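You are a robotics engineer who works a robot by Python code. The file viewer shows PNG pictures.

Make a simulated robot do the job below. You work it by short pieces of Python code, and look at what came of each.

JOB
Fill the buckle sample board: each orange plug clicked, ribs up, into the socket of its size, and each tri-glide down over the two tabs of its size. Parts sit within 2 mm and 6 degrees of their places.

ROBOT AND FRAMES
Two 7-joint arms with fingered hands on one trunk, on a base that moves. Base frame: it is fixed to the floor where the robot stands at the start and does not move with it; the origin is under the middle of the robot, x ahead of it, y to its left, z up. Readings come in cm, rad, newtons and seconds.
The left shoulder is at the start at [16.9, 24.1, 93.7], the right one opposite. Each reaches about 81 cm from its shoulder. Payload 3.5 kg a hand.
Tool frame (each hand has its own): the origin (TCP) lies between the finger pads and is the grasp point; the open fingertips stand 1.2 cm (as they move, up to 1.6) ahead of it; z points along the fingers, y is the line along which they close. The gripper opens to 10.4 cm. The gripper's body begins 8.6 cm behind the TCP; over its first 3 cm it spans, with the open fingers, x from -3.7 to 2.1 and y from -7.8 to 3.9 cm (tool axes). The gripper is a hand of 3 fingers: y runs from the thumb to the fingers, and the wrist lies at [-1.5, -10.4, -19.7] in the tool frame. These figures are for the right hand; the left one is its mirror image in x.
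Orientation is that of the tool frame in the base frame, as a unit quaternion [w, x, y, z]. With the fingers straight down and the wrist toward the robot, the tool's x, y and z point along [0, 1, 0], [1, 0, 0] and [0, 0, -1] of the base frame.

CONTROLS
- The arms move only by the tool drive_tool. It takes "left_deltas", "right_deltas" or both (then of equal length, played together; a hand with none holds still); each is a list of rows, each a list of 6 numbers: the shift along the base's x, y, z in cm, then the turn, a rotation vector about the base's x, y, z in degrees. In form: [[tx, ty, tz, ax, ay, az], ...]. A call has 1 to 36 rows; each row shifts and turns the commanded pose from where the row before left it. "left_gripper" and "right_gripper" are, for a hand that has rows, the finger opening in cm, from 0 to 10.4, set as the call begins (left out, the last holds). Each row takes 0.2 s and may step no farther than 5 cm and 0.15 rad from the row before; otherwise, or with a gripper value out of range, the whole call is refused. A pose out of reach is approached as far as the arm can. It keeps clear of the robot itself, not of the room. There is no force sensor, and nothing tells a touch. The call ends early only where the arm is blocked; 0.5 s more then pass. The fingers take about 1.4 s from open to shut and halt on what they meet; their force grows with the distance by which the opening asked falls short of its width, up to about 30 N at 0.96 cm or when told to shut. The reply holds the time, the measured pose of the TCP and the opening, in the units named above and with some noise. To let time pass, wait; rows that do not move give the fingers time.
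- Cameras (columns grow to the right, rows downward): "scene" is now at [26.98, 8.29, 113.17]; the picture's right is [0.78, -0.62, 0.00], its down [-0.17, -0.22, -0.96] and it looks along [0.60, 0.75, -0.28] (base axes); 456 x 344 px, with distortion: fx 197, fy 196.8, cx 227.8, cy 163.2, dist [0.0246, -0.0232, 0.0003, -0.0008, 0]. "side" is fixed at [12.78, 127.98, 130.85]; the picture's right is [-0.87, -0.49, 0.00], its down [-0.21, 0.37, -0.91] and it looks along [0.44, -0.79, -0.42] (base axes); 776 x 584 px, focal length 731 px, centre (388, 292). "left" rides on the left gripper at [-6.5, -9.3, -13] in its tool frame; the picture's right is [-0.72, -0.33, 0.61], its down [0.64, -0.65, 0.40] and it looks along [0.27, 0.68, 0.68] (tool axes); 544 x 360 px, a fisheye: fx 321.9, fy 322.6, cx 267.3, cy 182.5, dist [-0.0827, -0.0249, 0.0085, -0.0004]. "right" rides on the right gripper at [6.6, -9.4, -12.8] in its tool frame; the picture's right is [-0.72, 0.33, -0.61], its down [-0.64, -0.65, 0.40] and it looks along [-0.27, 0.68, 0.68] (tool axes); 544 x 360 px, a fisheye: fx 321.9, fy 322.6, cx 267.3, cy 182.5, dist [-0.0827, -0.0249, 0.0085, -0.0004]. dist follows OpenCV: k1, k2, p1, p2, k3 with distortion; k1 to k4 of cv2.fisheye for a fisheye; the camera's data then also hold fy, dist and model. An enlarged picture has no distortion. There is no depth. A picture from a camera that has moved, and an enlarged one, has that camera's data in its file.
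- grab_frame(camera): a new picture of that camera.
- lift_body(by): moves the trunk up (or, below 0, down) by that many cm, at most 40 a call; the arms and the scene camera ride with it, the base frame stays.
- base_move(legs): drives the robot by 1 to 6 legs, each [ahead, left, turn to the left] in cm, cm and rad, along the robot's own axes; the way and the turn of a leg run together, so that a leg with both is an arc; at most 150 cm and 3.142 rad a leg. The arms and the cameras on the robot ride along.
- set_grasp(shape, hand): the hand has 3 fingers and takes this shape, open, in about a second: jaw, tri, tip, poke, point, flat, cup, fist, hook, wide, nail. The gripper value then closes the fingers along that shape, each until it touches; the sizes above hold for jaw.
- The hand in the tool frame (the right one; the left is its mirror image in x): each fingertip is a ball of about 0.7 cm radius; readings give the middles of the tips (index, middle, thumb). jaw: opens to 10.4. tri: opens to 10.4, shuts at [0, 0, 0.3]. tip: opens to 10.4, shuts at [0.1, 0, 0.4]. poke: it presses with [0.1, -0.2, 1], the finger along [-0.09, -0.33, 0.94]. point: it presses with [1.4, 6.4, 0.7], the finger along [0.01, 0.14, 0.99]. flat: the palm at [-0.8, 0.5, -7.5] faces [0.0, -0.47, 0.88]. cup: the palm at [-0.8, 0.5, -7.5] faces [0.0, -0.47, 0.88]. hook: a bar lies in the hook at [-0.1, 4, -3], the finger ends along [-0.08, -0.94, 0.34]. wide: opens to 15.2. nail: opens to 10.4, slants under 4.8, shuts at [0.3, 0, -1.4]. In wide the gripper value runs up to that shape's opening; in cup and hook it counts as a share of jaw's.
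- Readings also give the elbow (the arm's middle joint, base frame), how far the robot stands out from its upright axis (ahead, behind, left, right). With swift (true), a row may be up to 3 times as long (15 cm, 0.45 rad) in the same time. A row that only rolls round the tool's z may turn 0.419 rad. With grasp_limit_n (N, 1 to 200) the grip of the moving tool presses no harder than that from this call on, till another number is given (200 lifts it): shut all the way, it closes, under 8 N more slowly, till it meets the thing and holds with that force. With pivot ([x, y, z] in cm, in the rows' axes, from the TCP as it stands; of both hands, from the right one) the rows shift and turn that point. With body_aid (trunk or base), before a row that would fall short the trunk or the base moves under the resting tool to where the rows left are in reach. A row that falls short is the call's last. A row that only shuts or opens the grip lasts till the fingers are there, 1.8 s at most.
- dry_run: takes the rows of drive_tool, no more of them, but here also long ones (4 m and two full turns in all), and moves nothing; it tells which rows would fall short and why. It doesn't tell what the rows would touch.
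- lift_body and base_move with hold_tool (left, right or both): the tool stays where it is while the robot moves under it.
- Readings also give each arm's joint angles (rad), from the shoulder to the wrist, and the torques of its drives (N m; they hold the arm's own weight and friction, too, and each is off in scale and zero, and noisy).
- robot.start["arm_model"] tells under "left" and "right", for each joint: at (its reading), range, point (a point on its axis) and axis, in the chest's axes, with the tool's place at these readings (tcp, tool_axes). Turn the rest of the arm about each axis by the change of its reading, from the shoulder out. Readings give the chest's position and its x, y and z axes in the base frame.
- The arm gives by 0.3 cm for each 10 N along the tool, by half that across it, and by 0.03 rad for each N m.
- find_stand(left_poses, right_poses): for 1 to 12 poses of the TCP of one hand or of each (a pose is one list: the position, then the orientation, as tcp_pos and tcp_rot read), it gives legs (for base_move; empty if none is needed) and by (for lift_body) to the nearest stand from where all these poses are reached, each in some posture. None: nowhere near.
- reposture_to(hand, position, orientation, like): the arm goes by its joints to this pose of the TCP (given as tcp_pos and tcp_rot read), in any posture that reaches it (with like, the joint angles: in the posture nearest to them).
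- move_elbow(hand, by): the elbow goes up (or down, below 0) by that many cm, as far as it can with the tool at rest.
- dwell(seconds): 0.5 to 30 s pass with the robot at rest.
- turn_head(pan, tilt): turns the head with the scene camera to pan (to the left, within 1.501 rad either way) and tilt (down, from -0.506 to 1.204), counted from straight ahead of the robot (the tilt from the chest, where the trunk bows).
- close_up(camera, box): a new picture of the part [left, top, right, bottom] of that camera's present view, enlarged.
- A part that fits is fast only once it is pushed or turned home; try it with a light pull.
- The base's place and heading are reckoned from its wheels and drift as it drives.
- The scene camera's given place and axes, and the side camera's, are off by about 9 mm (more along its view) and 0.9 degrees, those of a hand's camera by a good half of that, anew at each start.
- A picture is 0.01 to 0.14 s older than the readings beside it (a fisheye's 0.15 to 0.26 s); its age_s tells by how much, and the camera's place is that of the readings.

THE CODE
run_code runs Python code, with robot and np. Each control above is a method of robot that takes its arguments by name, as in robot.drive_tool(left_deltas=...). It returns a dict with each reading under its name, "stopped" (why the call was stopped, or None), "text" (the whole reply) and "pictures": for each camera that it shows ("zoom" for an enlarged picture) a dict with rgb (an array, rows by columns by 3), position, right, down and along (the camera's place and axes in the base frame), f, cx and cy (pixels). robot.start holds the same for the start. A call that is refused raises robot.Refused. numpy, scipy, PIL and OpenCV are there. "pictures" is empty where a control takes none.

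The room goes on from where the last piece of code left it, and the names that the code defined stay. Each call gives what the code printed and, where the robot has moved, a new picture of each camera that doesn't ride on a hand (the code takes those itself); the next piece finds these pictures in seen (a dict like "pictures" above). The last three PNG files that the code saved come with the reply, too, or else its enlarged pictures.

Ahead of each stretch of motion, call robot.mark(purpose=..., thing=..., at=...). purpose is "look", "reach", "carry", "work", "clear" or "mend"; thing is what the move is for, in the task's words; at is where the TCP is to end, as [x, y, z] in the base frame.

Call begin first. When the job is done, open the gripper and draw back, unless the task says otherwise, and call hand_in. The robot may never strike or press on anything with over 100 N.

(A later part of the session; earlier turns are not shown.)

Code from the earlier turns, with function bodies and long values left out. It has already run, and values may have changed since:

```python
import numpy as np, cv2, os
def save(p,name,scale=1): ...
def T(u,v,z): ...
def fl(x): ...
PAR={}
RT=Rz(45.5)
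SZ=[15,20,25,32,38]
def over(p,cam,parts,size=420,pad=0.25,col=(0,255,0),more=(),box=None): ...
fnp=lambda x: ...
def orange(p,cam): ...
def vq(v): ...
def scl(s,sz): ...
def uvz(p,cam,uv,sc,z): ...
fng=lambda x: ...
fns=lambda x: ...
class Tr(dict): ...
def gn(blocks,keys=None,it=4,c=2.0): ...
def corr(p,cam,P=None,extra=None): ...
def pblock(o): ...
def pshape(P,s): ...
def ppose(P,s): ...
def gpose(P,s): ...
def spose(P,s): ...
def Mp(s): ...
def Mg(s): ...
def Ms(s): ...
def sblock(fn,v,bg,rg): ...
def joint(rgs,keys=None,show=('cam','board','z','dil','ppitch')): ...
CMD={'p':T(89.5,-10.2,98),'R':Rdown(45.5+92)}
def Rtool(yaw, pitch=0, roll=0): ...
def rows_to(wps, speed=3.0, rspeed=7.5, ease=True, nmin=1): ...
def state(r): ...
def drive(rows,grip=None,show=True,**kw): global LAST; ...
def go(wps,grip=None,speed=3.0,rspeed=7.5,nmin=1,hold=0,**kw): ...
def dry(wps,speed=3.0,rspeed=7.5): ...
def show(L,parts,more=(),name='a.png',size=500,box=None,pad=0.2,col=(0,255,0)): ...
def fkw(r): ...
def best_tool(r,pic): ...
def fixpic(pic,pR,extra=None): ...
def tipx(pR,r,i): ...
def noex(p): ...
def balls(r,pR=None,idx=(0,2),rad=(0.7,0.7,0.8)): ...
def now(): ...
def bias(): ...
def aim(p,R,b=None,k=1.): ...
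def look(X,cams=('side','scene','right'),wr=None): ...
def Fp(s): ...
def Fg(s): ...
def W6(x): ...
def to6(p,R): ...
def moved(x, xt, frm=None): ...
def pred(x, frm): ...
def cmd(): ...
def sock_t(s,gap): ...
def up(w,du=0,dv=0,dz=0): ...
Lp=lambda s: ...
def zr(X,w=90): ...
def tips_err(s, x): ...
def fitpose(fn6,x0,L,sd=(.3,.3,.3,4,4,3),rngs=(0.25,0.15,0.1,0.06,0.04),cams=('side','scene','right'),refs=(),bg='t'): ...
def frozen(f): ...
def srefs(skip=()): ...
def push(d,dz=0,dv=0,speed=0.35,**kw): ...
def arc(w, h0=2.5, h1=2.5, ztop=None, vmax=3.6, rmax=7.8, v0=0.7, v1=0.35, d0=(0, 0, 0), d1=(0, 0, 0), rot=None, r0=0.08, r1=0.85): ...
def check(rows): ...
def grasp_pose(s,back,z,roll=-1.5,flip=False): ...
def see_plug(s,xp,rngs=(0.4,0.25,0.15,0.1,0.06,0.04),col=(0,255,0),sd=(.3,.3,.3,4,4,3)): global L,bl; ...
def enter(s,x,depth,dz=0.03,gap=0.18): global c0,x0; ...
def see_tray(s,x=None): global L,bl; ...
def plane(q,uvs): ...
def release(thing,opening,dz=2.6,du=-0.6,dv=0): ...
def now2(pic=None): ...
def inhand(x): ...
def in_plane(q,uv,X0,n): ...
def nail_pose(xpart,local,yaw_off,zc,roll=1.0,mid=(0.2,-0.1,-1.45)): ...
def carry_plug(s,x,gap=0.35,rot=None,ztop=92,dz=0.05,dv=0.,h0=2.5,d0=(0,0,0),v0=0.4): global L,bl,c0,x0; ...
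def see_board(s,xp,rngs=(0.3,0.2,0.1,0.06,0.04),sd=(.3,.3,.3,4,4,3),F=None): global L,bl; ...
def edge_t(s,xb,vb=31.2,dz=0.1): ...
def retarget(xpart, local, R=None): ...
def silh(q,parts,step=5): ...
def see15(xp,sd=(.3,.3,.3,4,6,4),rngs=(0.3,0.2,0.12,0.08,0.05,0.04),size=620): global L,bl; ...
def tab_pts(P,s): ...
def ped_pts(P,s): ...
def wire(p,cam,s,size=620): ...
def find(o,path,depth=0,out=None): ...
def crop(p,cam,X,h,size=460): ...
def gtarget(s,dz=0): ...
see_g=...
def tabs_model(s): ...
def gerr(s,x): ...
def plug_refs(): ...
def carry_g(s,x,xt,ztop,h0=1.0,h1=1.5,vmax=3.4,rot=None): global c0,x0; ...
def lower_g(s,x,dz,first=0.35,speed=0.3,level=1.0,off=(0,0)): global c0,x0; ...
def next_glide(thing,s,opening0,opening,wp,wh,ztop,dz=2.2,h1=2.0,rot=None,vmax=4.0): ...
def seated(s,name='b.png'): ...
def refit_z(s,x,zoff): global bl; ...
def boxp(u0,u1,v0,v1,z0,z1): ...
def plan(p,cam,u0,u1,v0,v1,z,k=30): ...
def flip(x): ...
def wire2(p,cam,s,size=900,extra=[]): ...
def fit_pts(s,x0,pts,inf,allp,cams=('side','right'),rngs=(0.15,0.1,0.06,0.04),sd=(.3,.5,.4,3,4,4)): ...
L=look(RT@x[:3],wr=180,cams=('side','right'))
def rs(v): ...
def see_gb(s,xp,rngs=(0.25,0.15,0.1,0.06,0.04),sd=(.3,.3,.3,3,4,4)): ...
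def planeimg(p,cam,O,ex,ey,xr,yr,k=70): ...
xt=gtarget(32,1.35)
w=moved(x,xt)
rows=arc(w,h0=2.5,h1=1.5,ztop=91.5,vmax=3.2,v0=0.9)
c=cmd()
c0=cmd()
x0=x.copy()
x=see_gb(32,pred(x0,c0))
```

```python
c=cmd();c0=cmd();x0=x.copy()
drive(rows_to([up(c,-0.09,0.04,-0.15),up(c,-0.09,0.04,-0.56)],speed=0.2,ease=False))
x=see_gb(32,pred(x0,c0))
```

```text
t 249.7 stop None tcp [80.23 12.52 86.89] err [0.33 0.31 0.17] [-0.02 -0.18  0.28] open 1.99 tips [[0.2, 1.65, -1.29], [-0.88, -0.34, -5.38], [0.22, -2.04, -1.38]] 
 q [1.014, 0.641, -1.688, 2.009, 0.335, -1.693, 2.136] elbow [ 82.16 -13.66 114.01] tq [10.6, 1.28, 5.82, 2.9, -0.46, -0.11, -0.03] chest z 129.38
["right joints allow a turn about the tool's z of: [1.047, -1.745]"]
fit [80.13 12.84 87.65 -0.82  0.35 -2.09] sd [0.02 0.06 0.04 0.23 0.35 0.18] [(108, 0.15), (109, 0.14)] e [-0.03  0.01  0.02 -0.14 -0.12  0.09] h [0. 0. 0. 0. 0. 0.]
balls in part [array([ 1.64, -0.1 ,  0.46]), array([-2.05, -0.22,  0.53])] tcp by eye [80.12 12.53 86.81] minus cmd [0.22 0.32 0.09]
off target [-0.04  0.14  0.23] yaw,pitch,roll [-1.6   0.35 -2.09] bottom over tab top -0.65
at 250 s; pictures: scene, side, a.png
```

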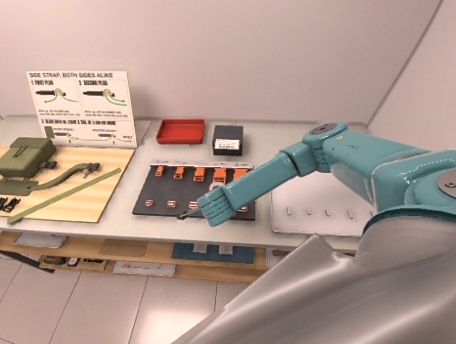

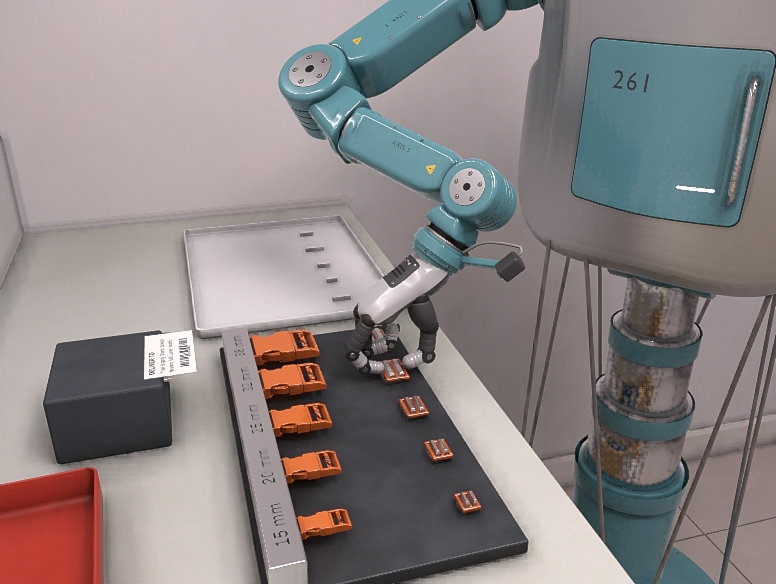

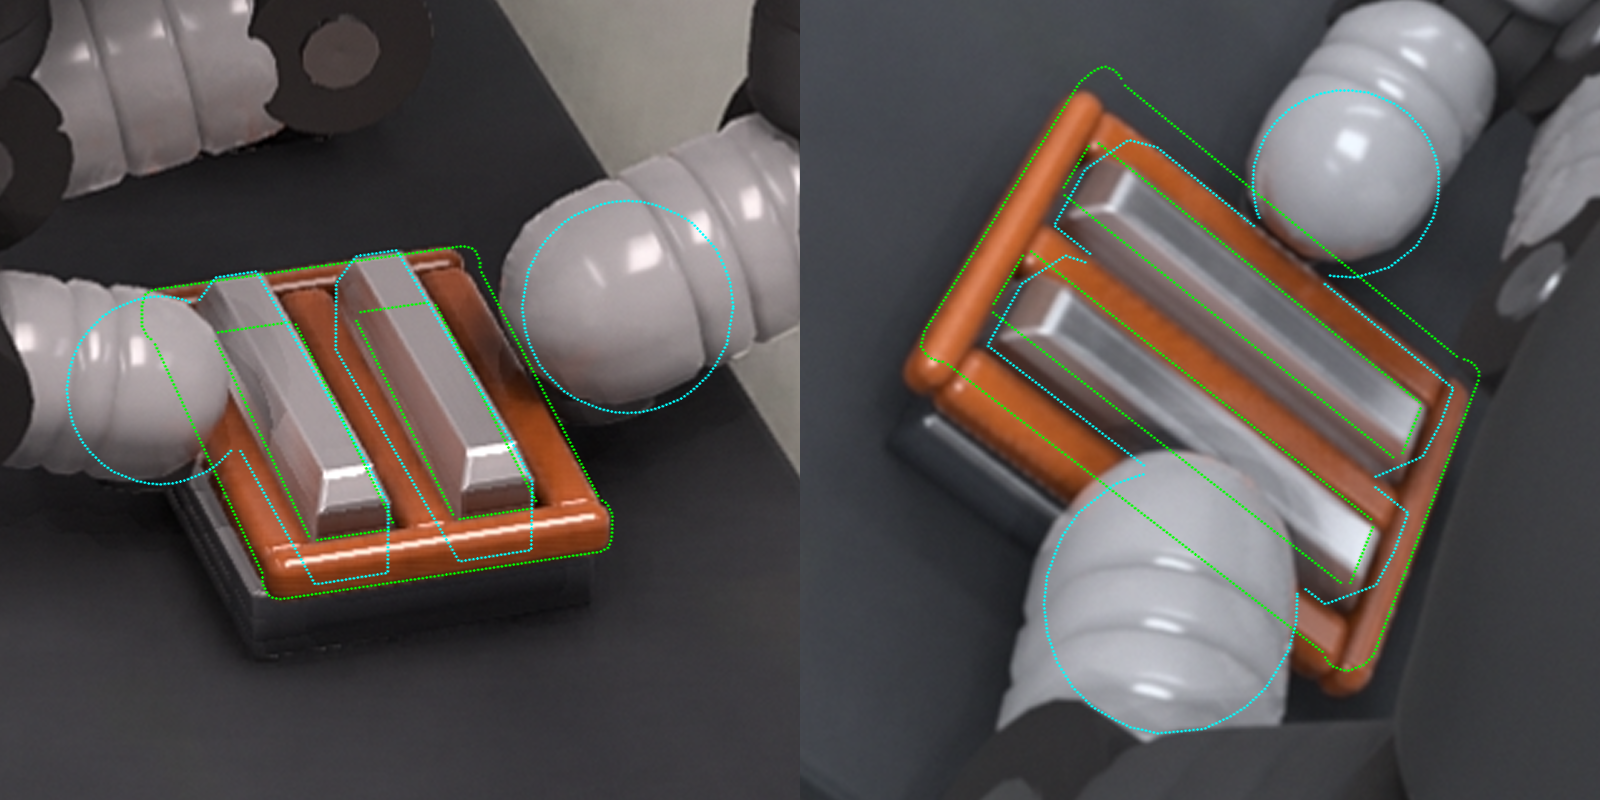

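```python
sv=cmd();pre=[[0.]*6]*3+[fl(np.r_[T(0,0,3.2)*f,0,0,0]) for f in(0.17,0.35,0.48)]
CMD['p']=CMD['p']+T(0,0,3.2);c=cmd();wend=(T(82,-14,104),Rtool(25))
rows=rows_to([up(c,0,-1.5,4.0),(T(81,1,100),Rtool(12)),wend],speed=3.4);CMD['p'],CMD['R']=sv
if check(pre+rows):
    release('32 mm tri-glide',3.5,dz=3.2,du=0)
    robot.mark(purpose='clear',thing='buckle sample board',at=fl(wend[0]))
    drive(rows,grip=10.4)
    fin={}
    ims=[]
    for s in SZ:
        Ls=look(RT@gtarget(s)[:3],cams=('side','scene'));y=fitpose(Fg(s),gtarget(s,0.05),Ls,bg='b',rngs=(0.15,0.1,0.06,0.04),cams=('side','scene'));print(s,end=' ');gerr(s,y)
        ims.append(np.vstack([over(Ls[c_],c_,Fg(s)(y),380,0.3,col=None) for c_ in Ls]))
    save(np.hstack(ims),'a.png')
    ims=[]
    for s in SZ:
        xs=spose(PAR,s);Ls=look(RT@xs[:3]+T(0.5,0,0),cams=('side','scene'));y=fitpose(Fp(s),xs,Ls,bg='b',rngs=(0.15,0.1,0.06,0.04),cams=('side','scene'),sd=(.3,.1,.1,2,2,2));print(s,end=' ');tips_err(s,y)
        ims.append(np.vstack([over(Ls[c_],c_,Fp(s)(y)+Ms(s)(PAR),380,0.08,col=None) for c_ in Ls]))
    save(np.hstack(ims),'b.png')
```

```text
17 rows: ['right hand would fall short: row 11, 12, 13, 14, 15, 16, 17 (row 11: joint 4 at its end (1 is at the shoulder); short by 1.8 cm and 0.035 rad; the last pose is in reach with the trunk moved by 10.0 cm; with body_aid the robot looks for a place from which the rows are in reach)', 'right fingertips at the last pose, as now bent (base frame): [[67.9, 50.7, 105.4], [68.2, 48.4, 109.5], [66.6, 47.2, 105.5]]']
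at 250 s; pictures: scene, side
```

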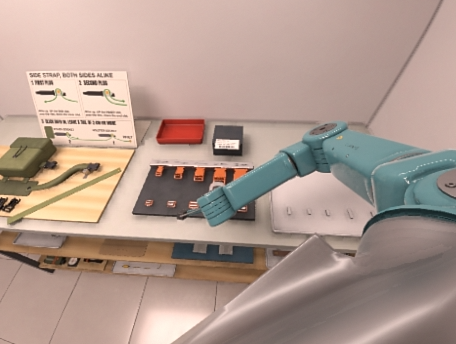

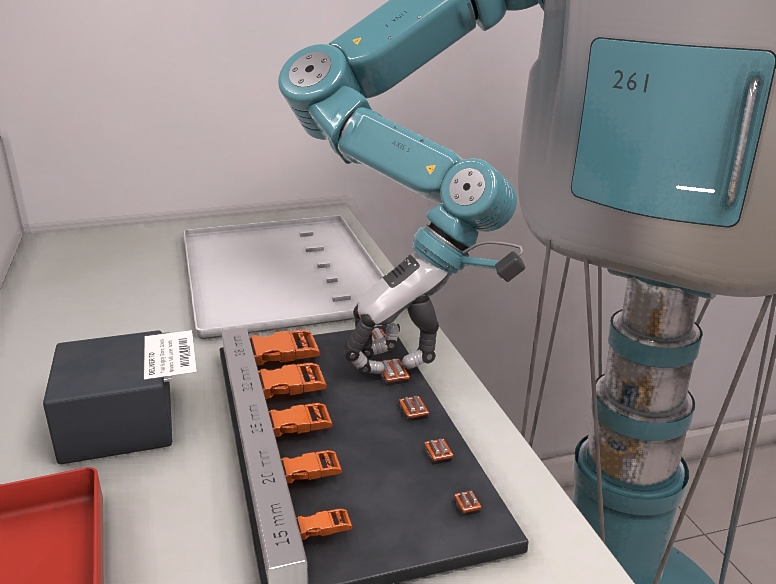

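```python
sv=cmd();okk=False
for (u,v,z,yw) in [(86,-16,99,70),(88,-18,98,80),(90,-20,97,80)]:
    CMD['p']=sv[0]+T(0,0,3.2);c=cmd();wend=(T(u,v,z),Rtool(yw))
    rows=rows_to([up(c,0.3,-1.5,3.0),(T(82.5,3,96),Rtool(yw*0.35)),wend],speed=3.4);CMD['p'],CMD['R']=sv
    if check(pre+rows):okk=True;break
def inspect_all():
    ims=[]
    for s in SZ:
        Ls=look(RT@gtarget(s)[:3],cams=('side','scene'));y=fitpose(Fg(s),gtarget(s,0.05),Ls,bg='b',rngs=(0.15,0.1,0.06,0.04),cams=('side','scene'));print(s,end=' ');gerr(s,y)
        ims.append(np.vstack([over(Ls[c_],c_,Fg(s)(y),380,0.3,col=None) for c_ in Ls]))
    save(np.hstack(ims),'a.png')
    ims=[]
    for s in SZ:
        xs=spose(PAR,s);Ls=look(RT@xs[:3]+T(0.5,0,0),cams=('side','scene'));y=fitpose(Fp(s),xs,Ls,bg='b',rngs=(0.15,0.1,0.06,0.04),cams=('side','scene'),sd=(.3,.1,.1,2,2,2));print(s,end=' ');tips_err(s,y)
        ims.append(np.vstack([over(Ls[c_],c_,Fp(s)(y)+Ms(s)(PAR),380,0.08,col=None) for c_ in Ls]))
    save(np.hstack(ims),'b.png')
if okk:
    release('32 mm tri-glide',3.5,dz=3.2,du=0)
    robot.mark(purpose='clear',thing='buckle sample board',at=fl(wend[0]))
    drive(rows,grip=10.4)
    inspect_all()
```

```text
18 rows: every row is in reach
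t 255.0 stop None tcp [ 86.41 -15.78  99.2 ] err [0.41 0.22 0.2 ] [ 0.23 -0.28 -0.32] open 9.81 tips [[-0.02, 5.78, 0.27], [-0.88, -0.38, -4.72], [0.01, -5.89, 0.23]] 
 q [0.981, 1.986, -1.548, 2.159, 2.035, -0.379, -0.827] elbow [ 67.2  -41.47 135.6 ] tq [1.46, 4.34, 6.44, 0.27, 0.1, 0.32, -0.01] chest z 129.69
["right joints allow a turn about the tool's z of: [0.0, -3.142]"]
fit [79.99 35.28 87.52  0.34  0.85  0.33] sd [0.02 0.03 0.03 0.36 0.6  0.35] [(89, 0.08), (44, 0.25)] e [0. 0. 0. 0. 0. 0.] h [ 0.   -0.01 -0.    0.02 -0.    0.  ]
15 off target [0.09 0.05 0.1 ] yaw,pitch,roll [-0.44  0.85  0.33] bottom over tab top -0.78
fit [79.99 27.74 87.5   0.24  0.75  0.79] sd [0.01 0.03 0.03 0.31 0.49 0.28] [(88, 0.09), (80, 0.34)] e [0. 0. 0. 0. 0. 0.] h [-0.01  0.   -0.   -0.01 -0.01  0.  ]
20 off target [0.01 0.03 0.08] yaw,pitch,roll [-0.54  0.75  0.79] bottom over tab top -0.8
fit [80.12 20.2  87.48  0.83  0.45  0.14] sd [0.01 0.03 0.03 0.27 0.39 0.21] [(87, 0.04), (102, 0.34)] e [0. 0. 0. 0. 0. 0.] h [-0.  0. -0. -0. -0.  0.]
25 off target [ 0.04 -0.    0.06] yaw,pitch,roll [0.05 0.45 0.14] bottom over tab top -0.82
fit [80.2  12.76 87.48 -0.26  0.37  0.  ] sd [0.01 0.04 0.02 0.21 0.32 0.17] [(95, 0.06), (154, 0.56)] e [0. 0. 0. 0. 0. 0.] h [-0.01  0.01  0.   -0.03 -0.    0.  ]
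32 off target [0.03 0.06 0.06] yaw,pitch,roll [-1.04  0.37  0.  ] bottom over tab top -0.82
fit [80.25  5.19 87.48  0.55  0.45  0.44] sd [0.01 0.04 0.02 0.18 0.28 0.14] [(93, 0.07), (147, 0.25)] e [0. 0. 0. 0. 0. 0.] h [-0.   -0.   -0.    0.01 -0.    0.  ]
38 off target [-0.    0.01  0.06] yaw,pitch,roll [-0.23  0.45  0.44] bottom over tab top -0.82
fit [92.19 35.41 88.39  0.49  0.13  0.35] sd [0.01 0.03 0.03 0.38 0.39 0.38] [(87, 0.03), (28, 0.11)] e [0. 0. 0. 0. 0. 0.] h [ 0. -0. -0.  0.  0.  0.]
15 tip [2.27 0.   0.  ] front [-0.04  0.01  0.01] yaw,pitch,roll [-0.3   0.13  0.35]
fit [91.76 27.89 88.38  0.28  0.11 -0.84] sd [0.01 0.03 0.03 0.29 0.3  0.29] [(89, 0.02), (34, 0.11)] e [0. 0. 0. 0. 0. 0.] h [ 0. -0. -0.  0.  0. -0.]
20 tip [ 2.7  -0.01 -0.  ] front [-0.04  0.01  0.  ] yaw,pitch,roll [-0.5   0.11 -0.84]
fit [91.37 20.38 88.38  0.6  -0.07 -0.72] sd [0.01 0.03 0.02 0.23 0.24 0.22] [(86, 0.02), (44, 0.16)] e [0. 0. 0. 0. 0. 0.] h [ 0.01 -0.   -0.    0.01  0.    0.  ]
25 tip [3.08 0.   0.01] front [-0.05  0.01  0.01] yaw,pitch,roll [-0.19 -0.07 -0.72]
fit [90.87 12.85 88.37  0.51  0.09 -0.03] sd [0.01 0.03 0.02 0.17 0.44 0.16] [(72, 0.03), (57, 0.11)] e [0. 0. 0. 0. 0. 0.] h [ 0.   -0.01 -0.    0.02  0.   -0.  ]
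32 tip [ 3.58 -0.03  0.01] front [-0.04 -0.01  0.02] yaw,pitch,roll [-0.28  0.09 -0.03]
fit [90.49  5.33 88.36  0.6  -0.16  0.55] sd [0.01 0.04 0.02 0.15 0.18 0.13] [(93, 0.03), (76, 0.16)] e [0. 0. 0. 0. 0. 0.] h [ 0.01 -0.01  0.    0.04  0.   -0.  ]
38 tip [ 3.96 -0.01  0.01] front [-0.05  0.01 -0.  ] yaw,pitch,roll [-0.18 -0.16  0.55]
at 255 s; pictures: scene, side, a.png, b.png
```

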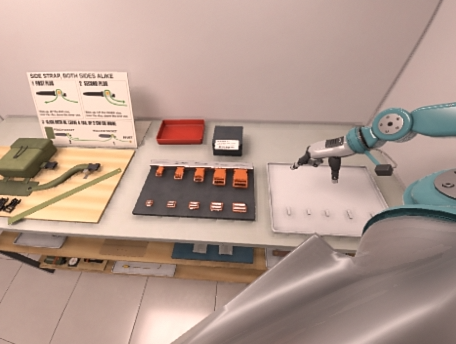

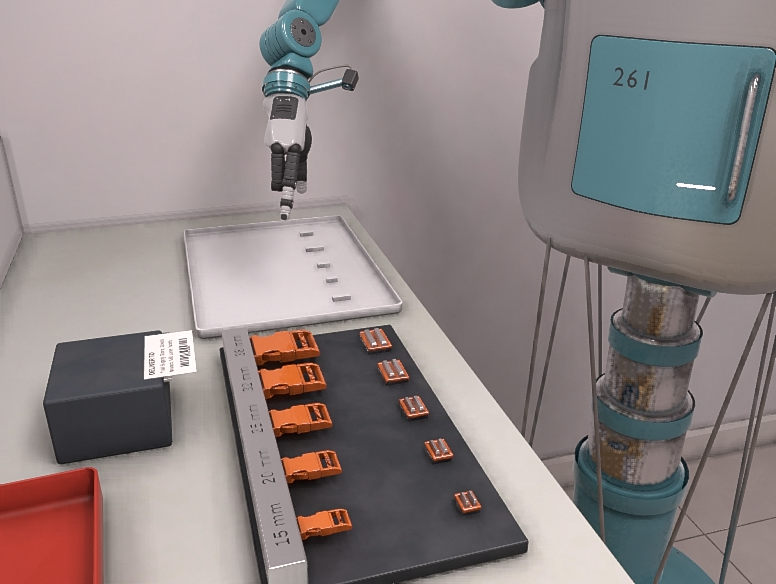

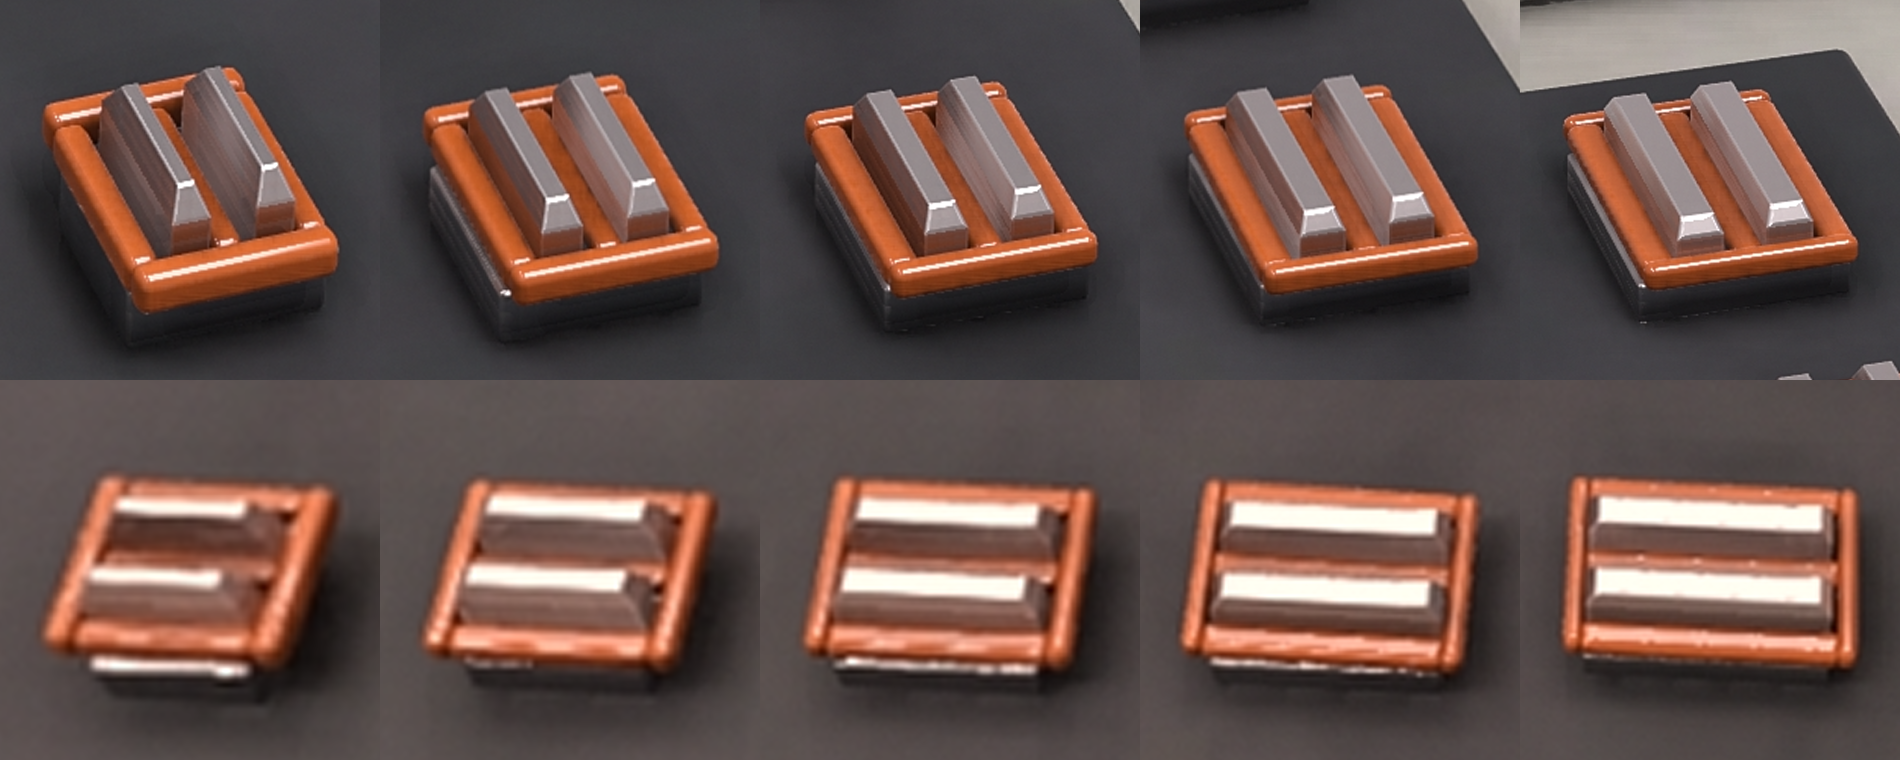

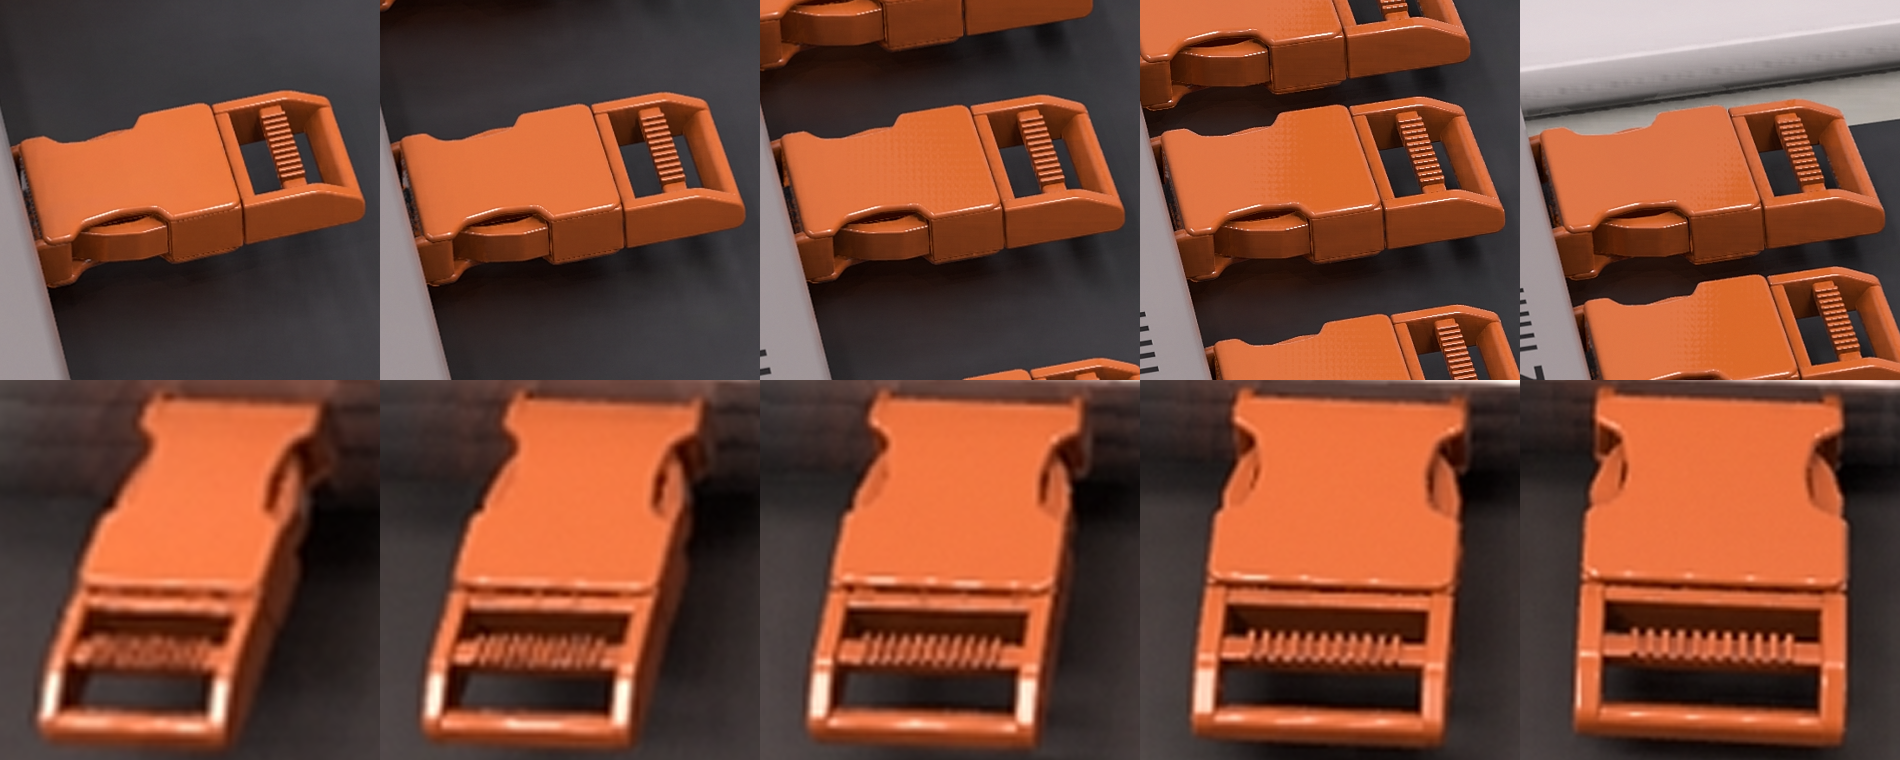

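Request:
hand_in()

```text
Handed in.
```

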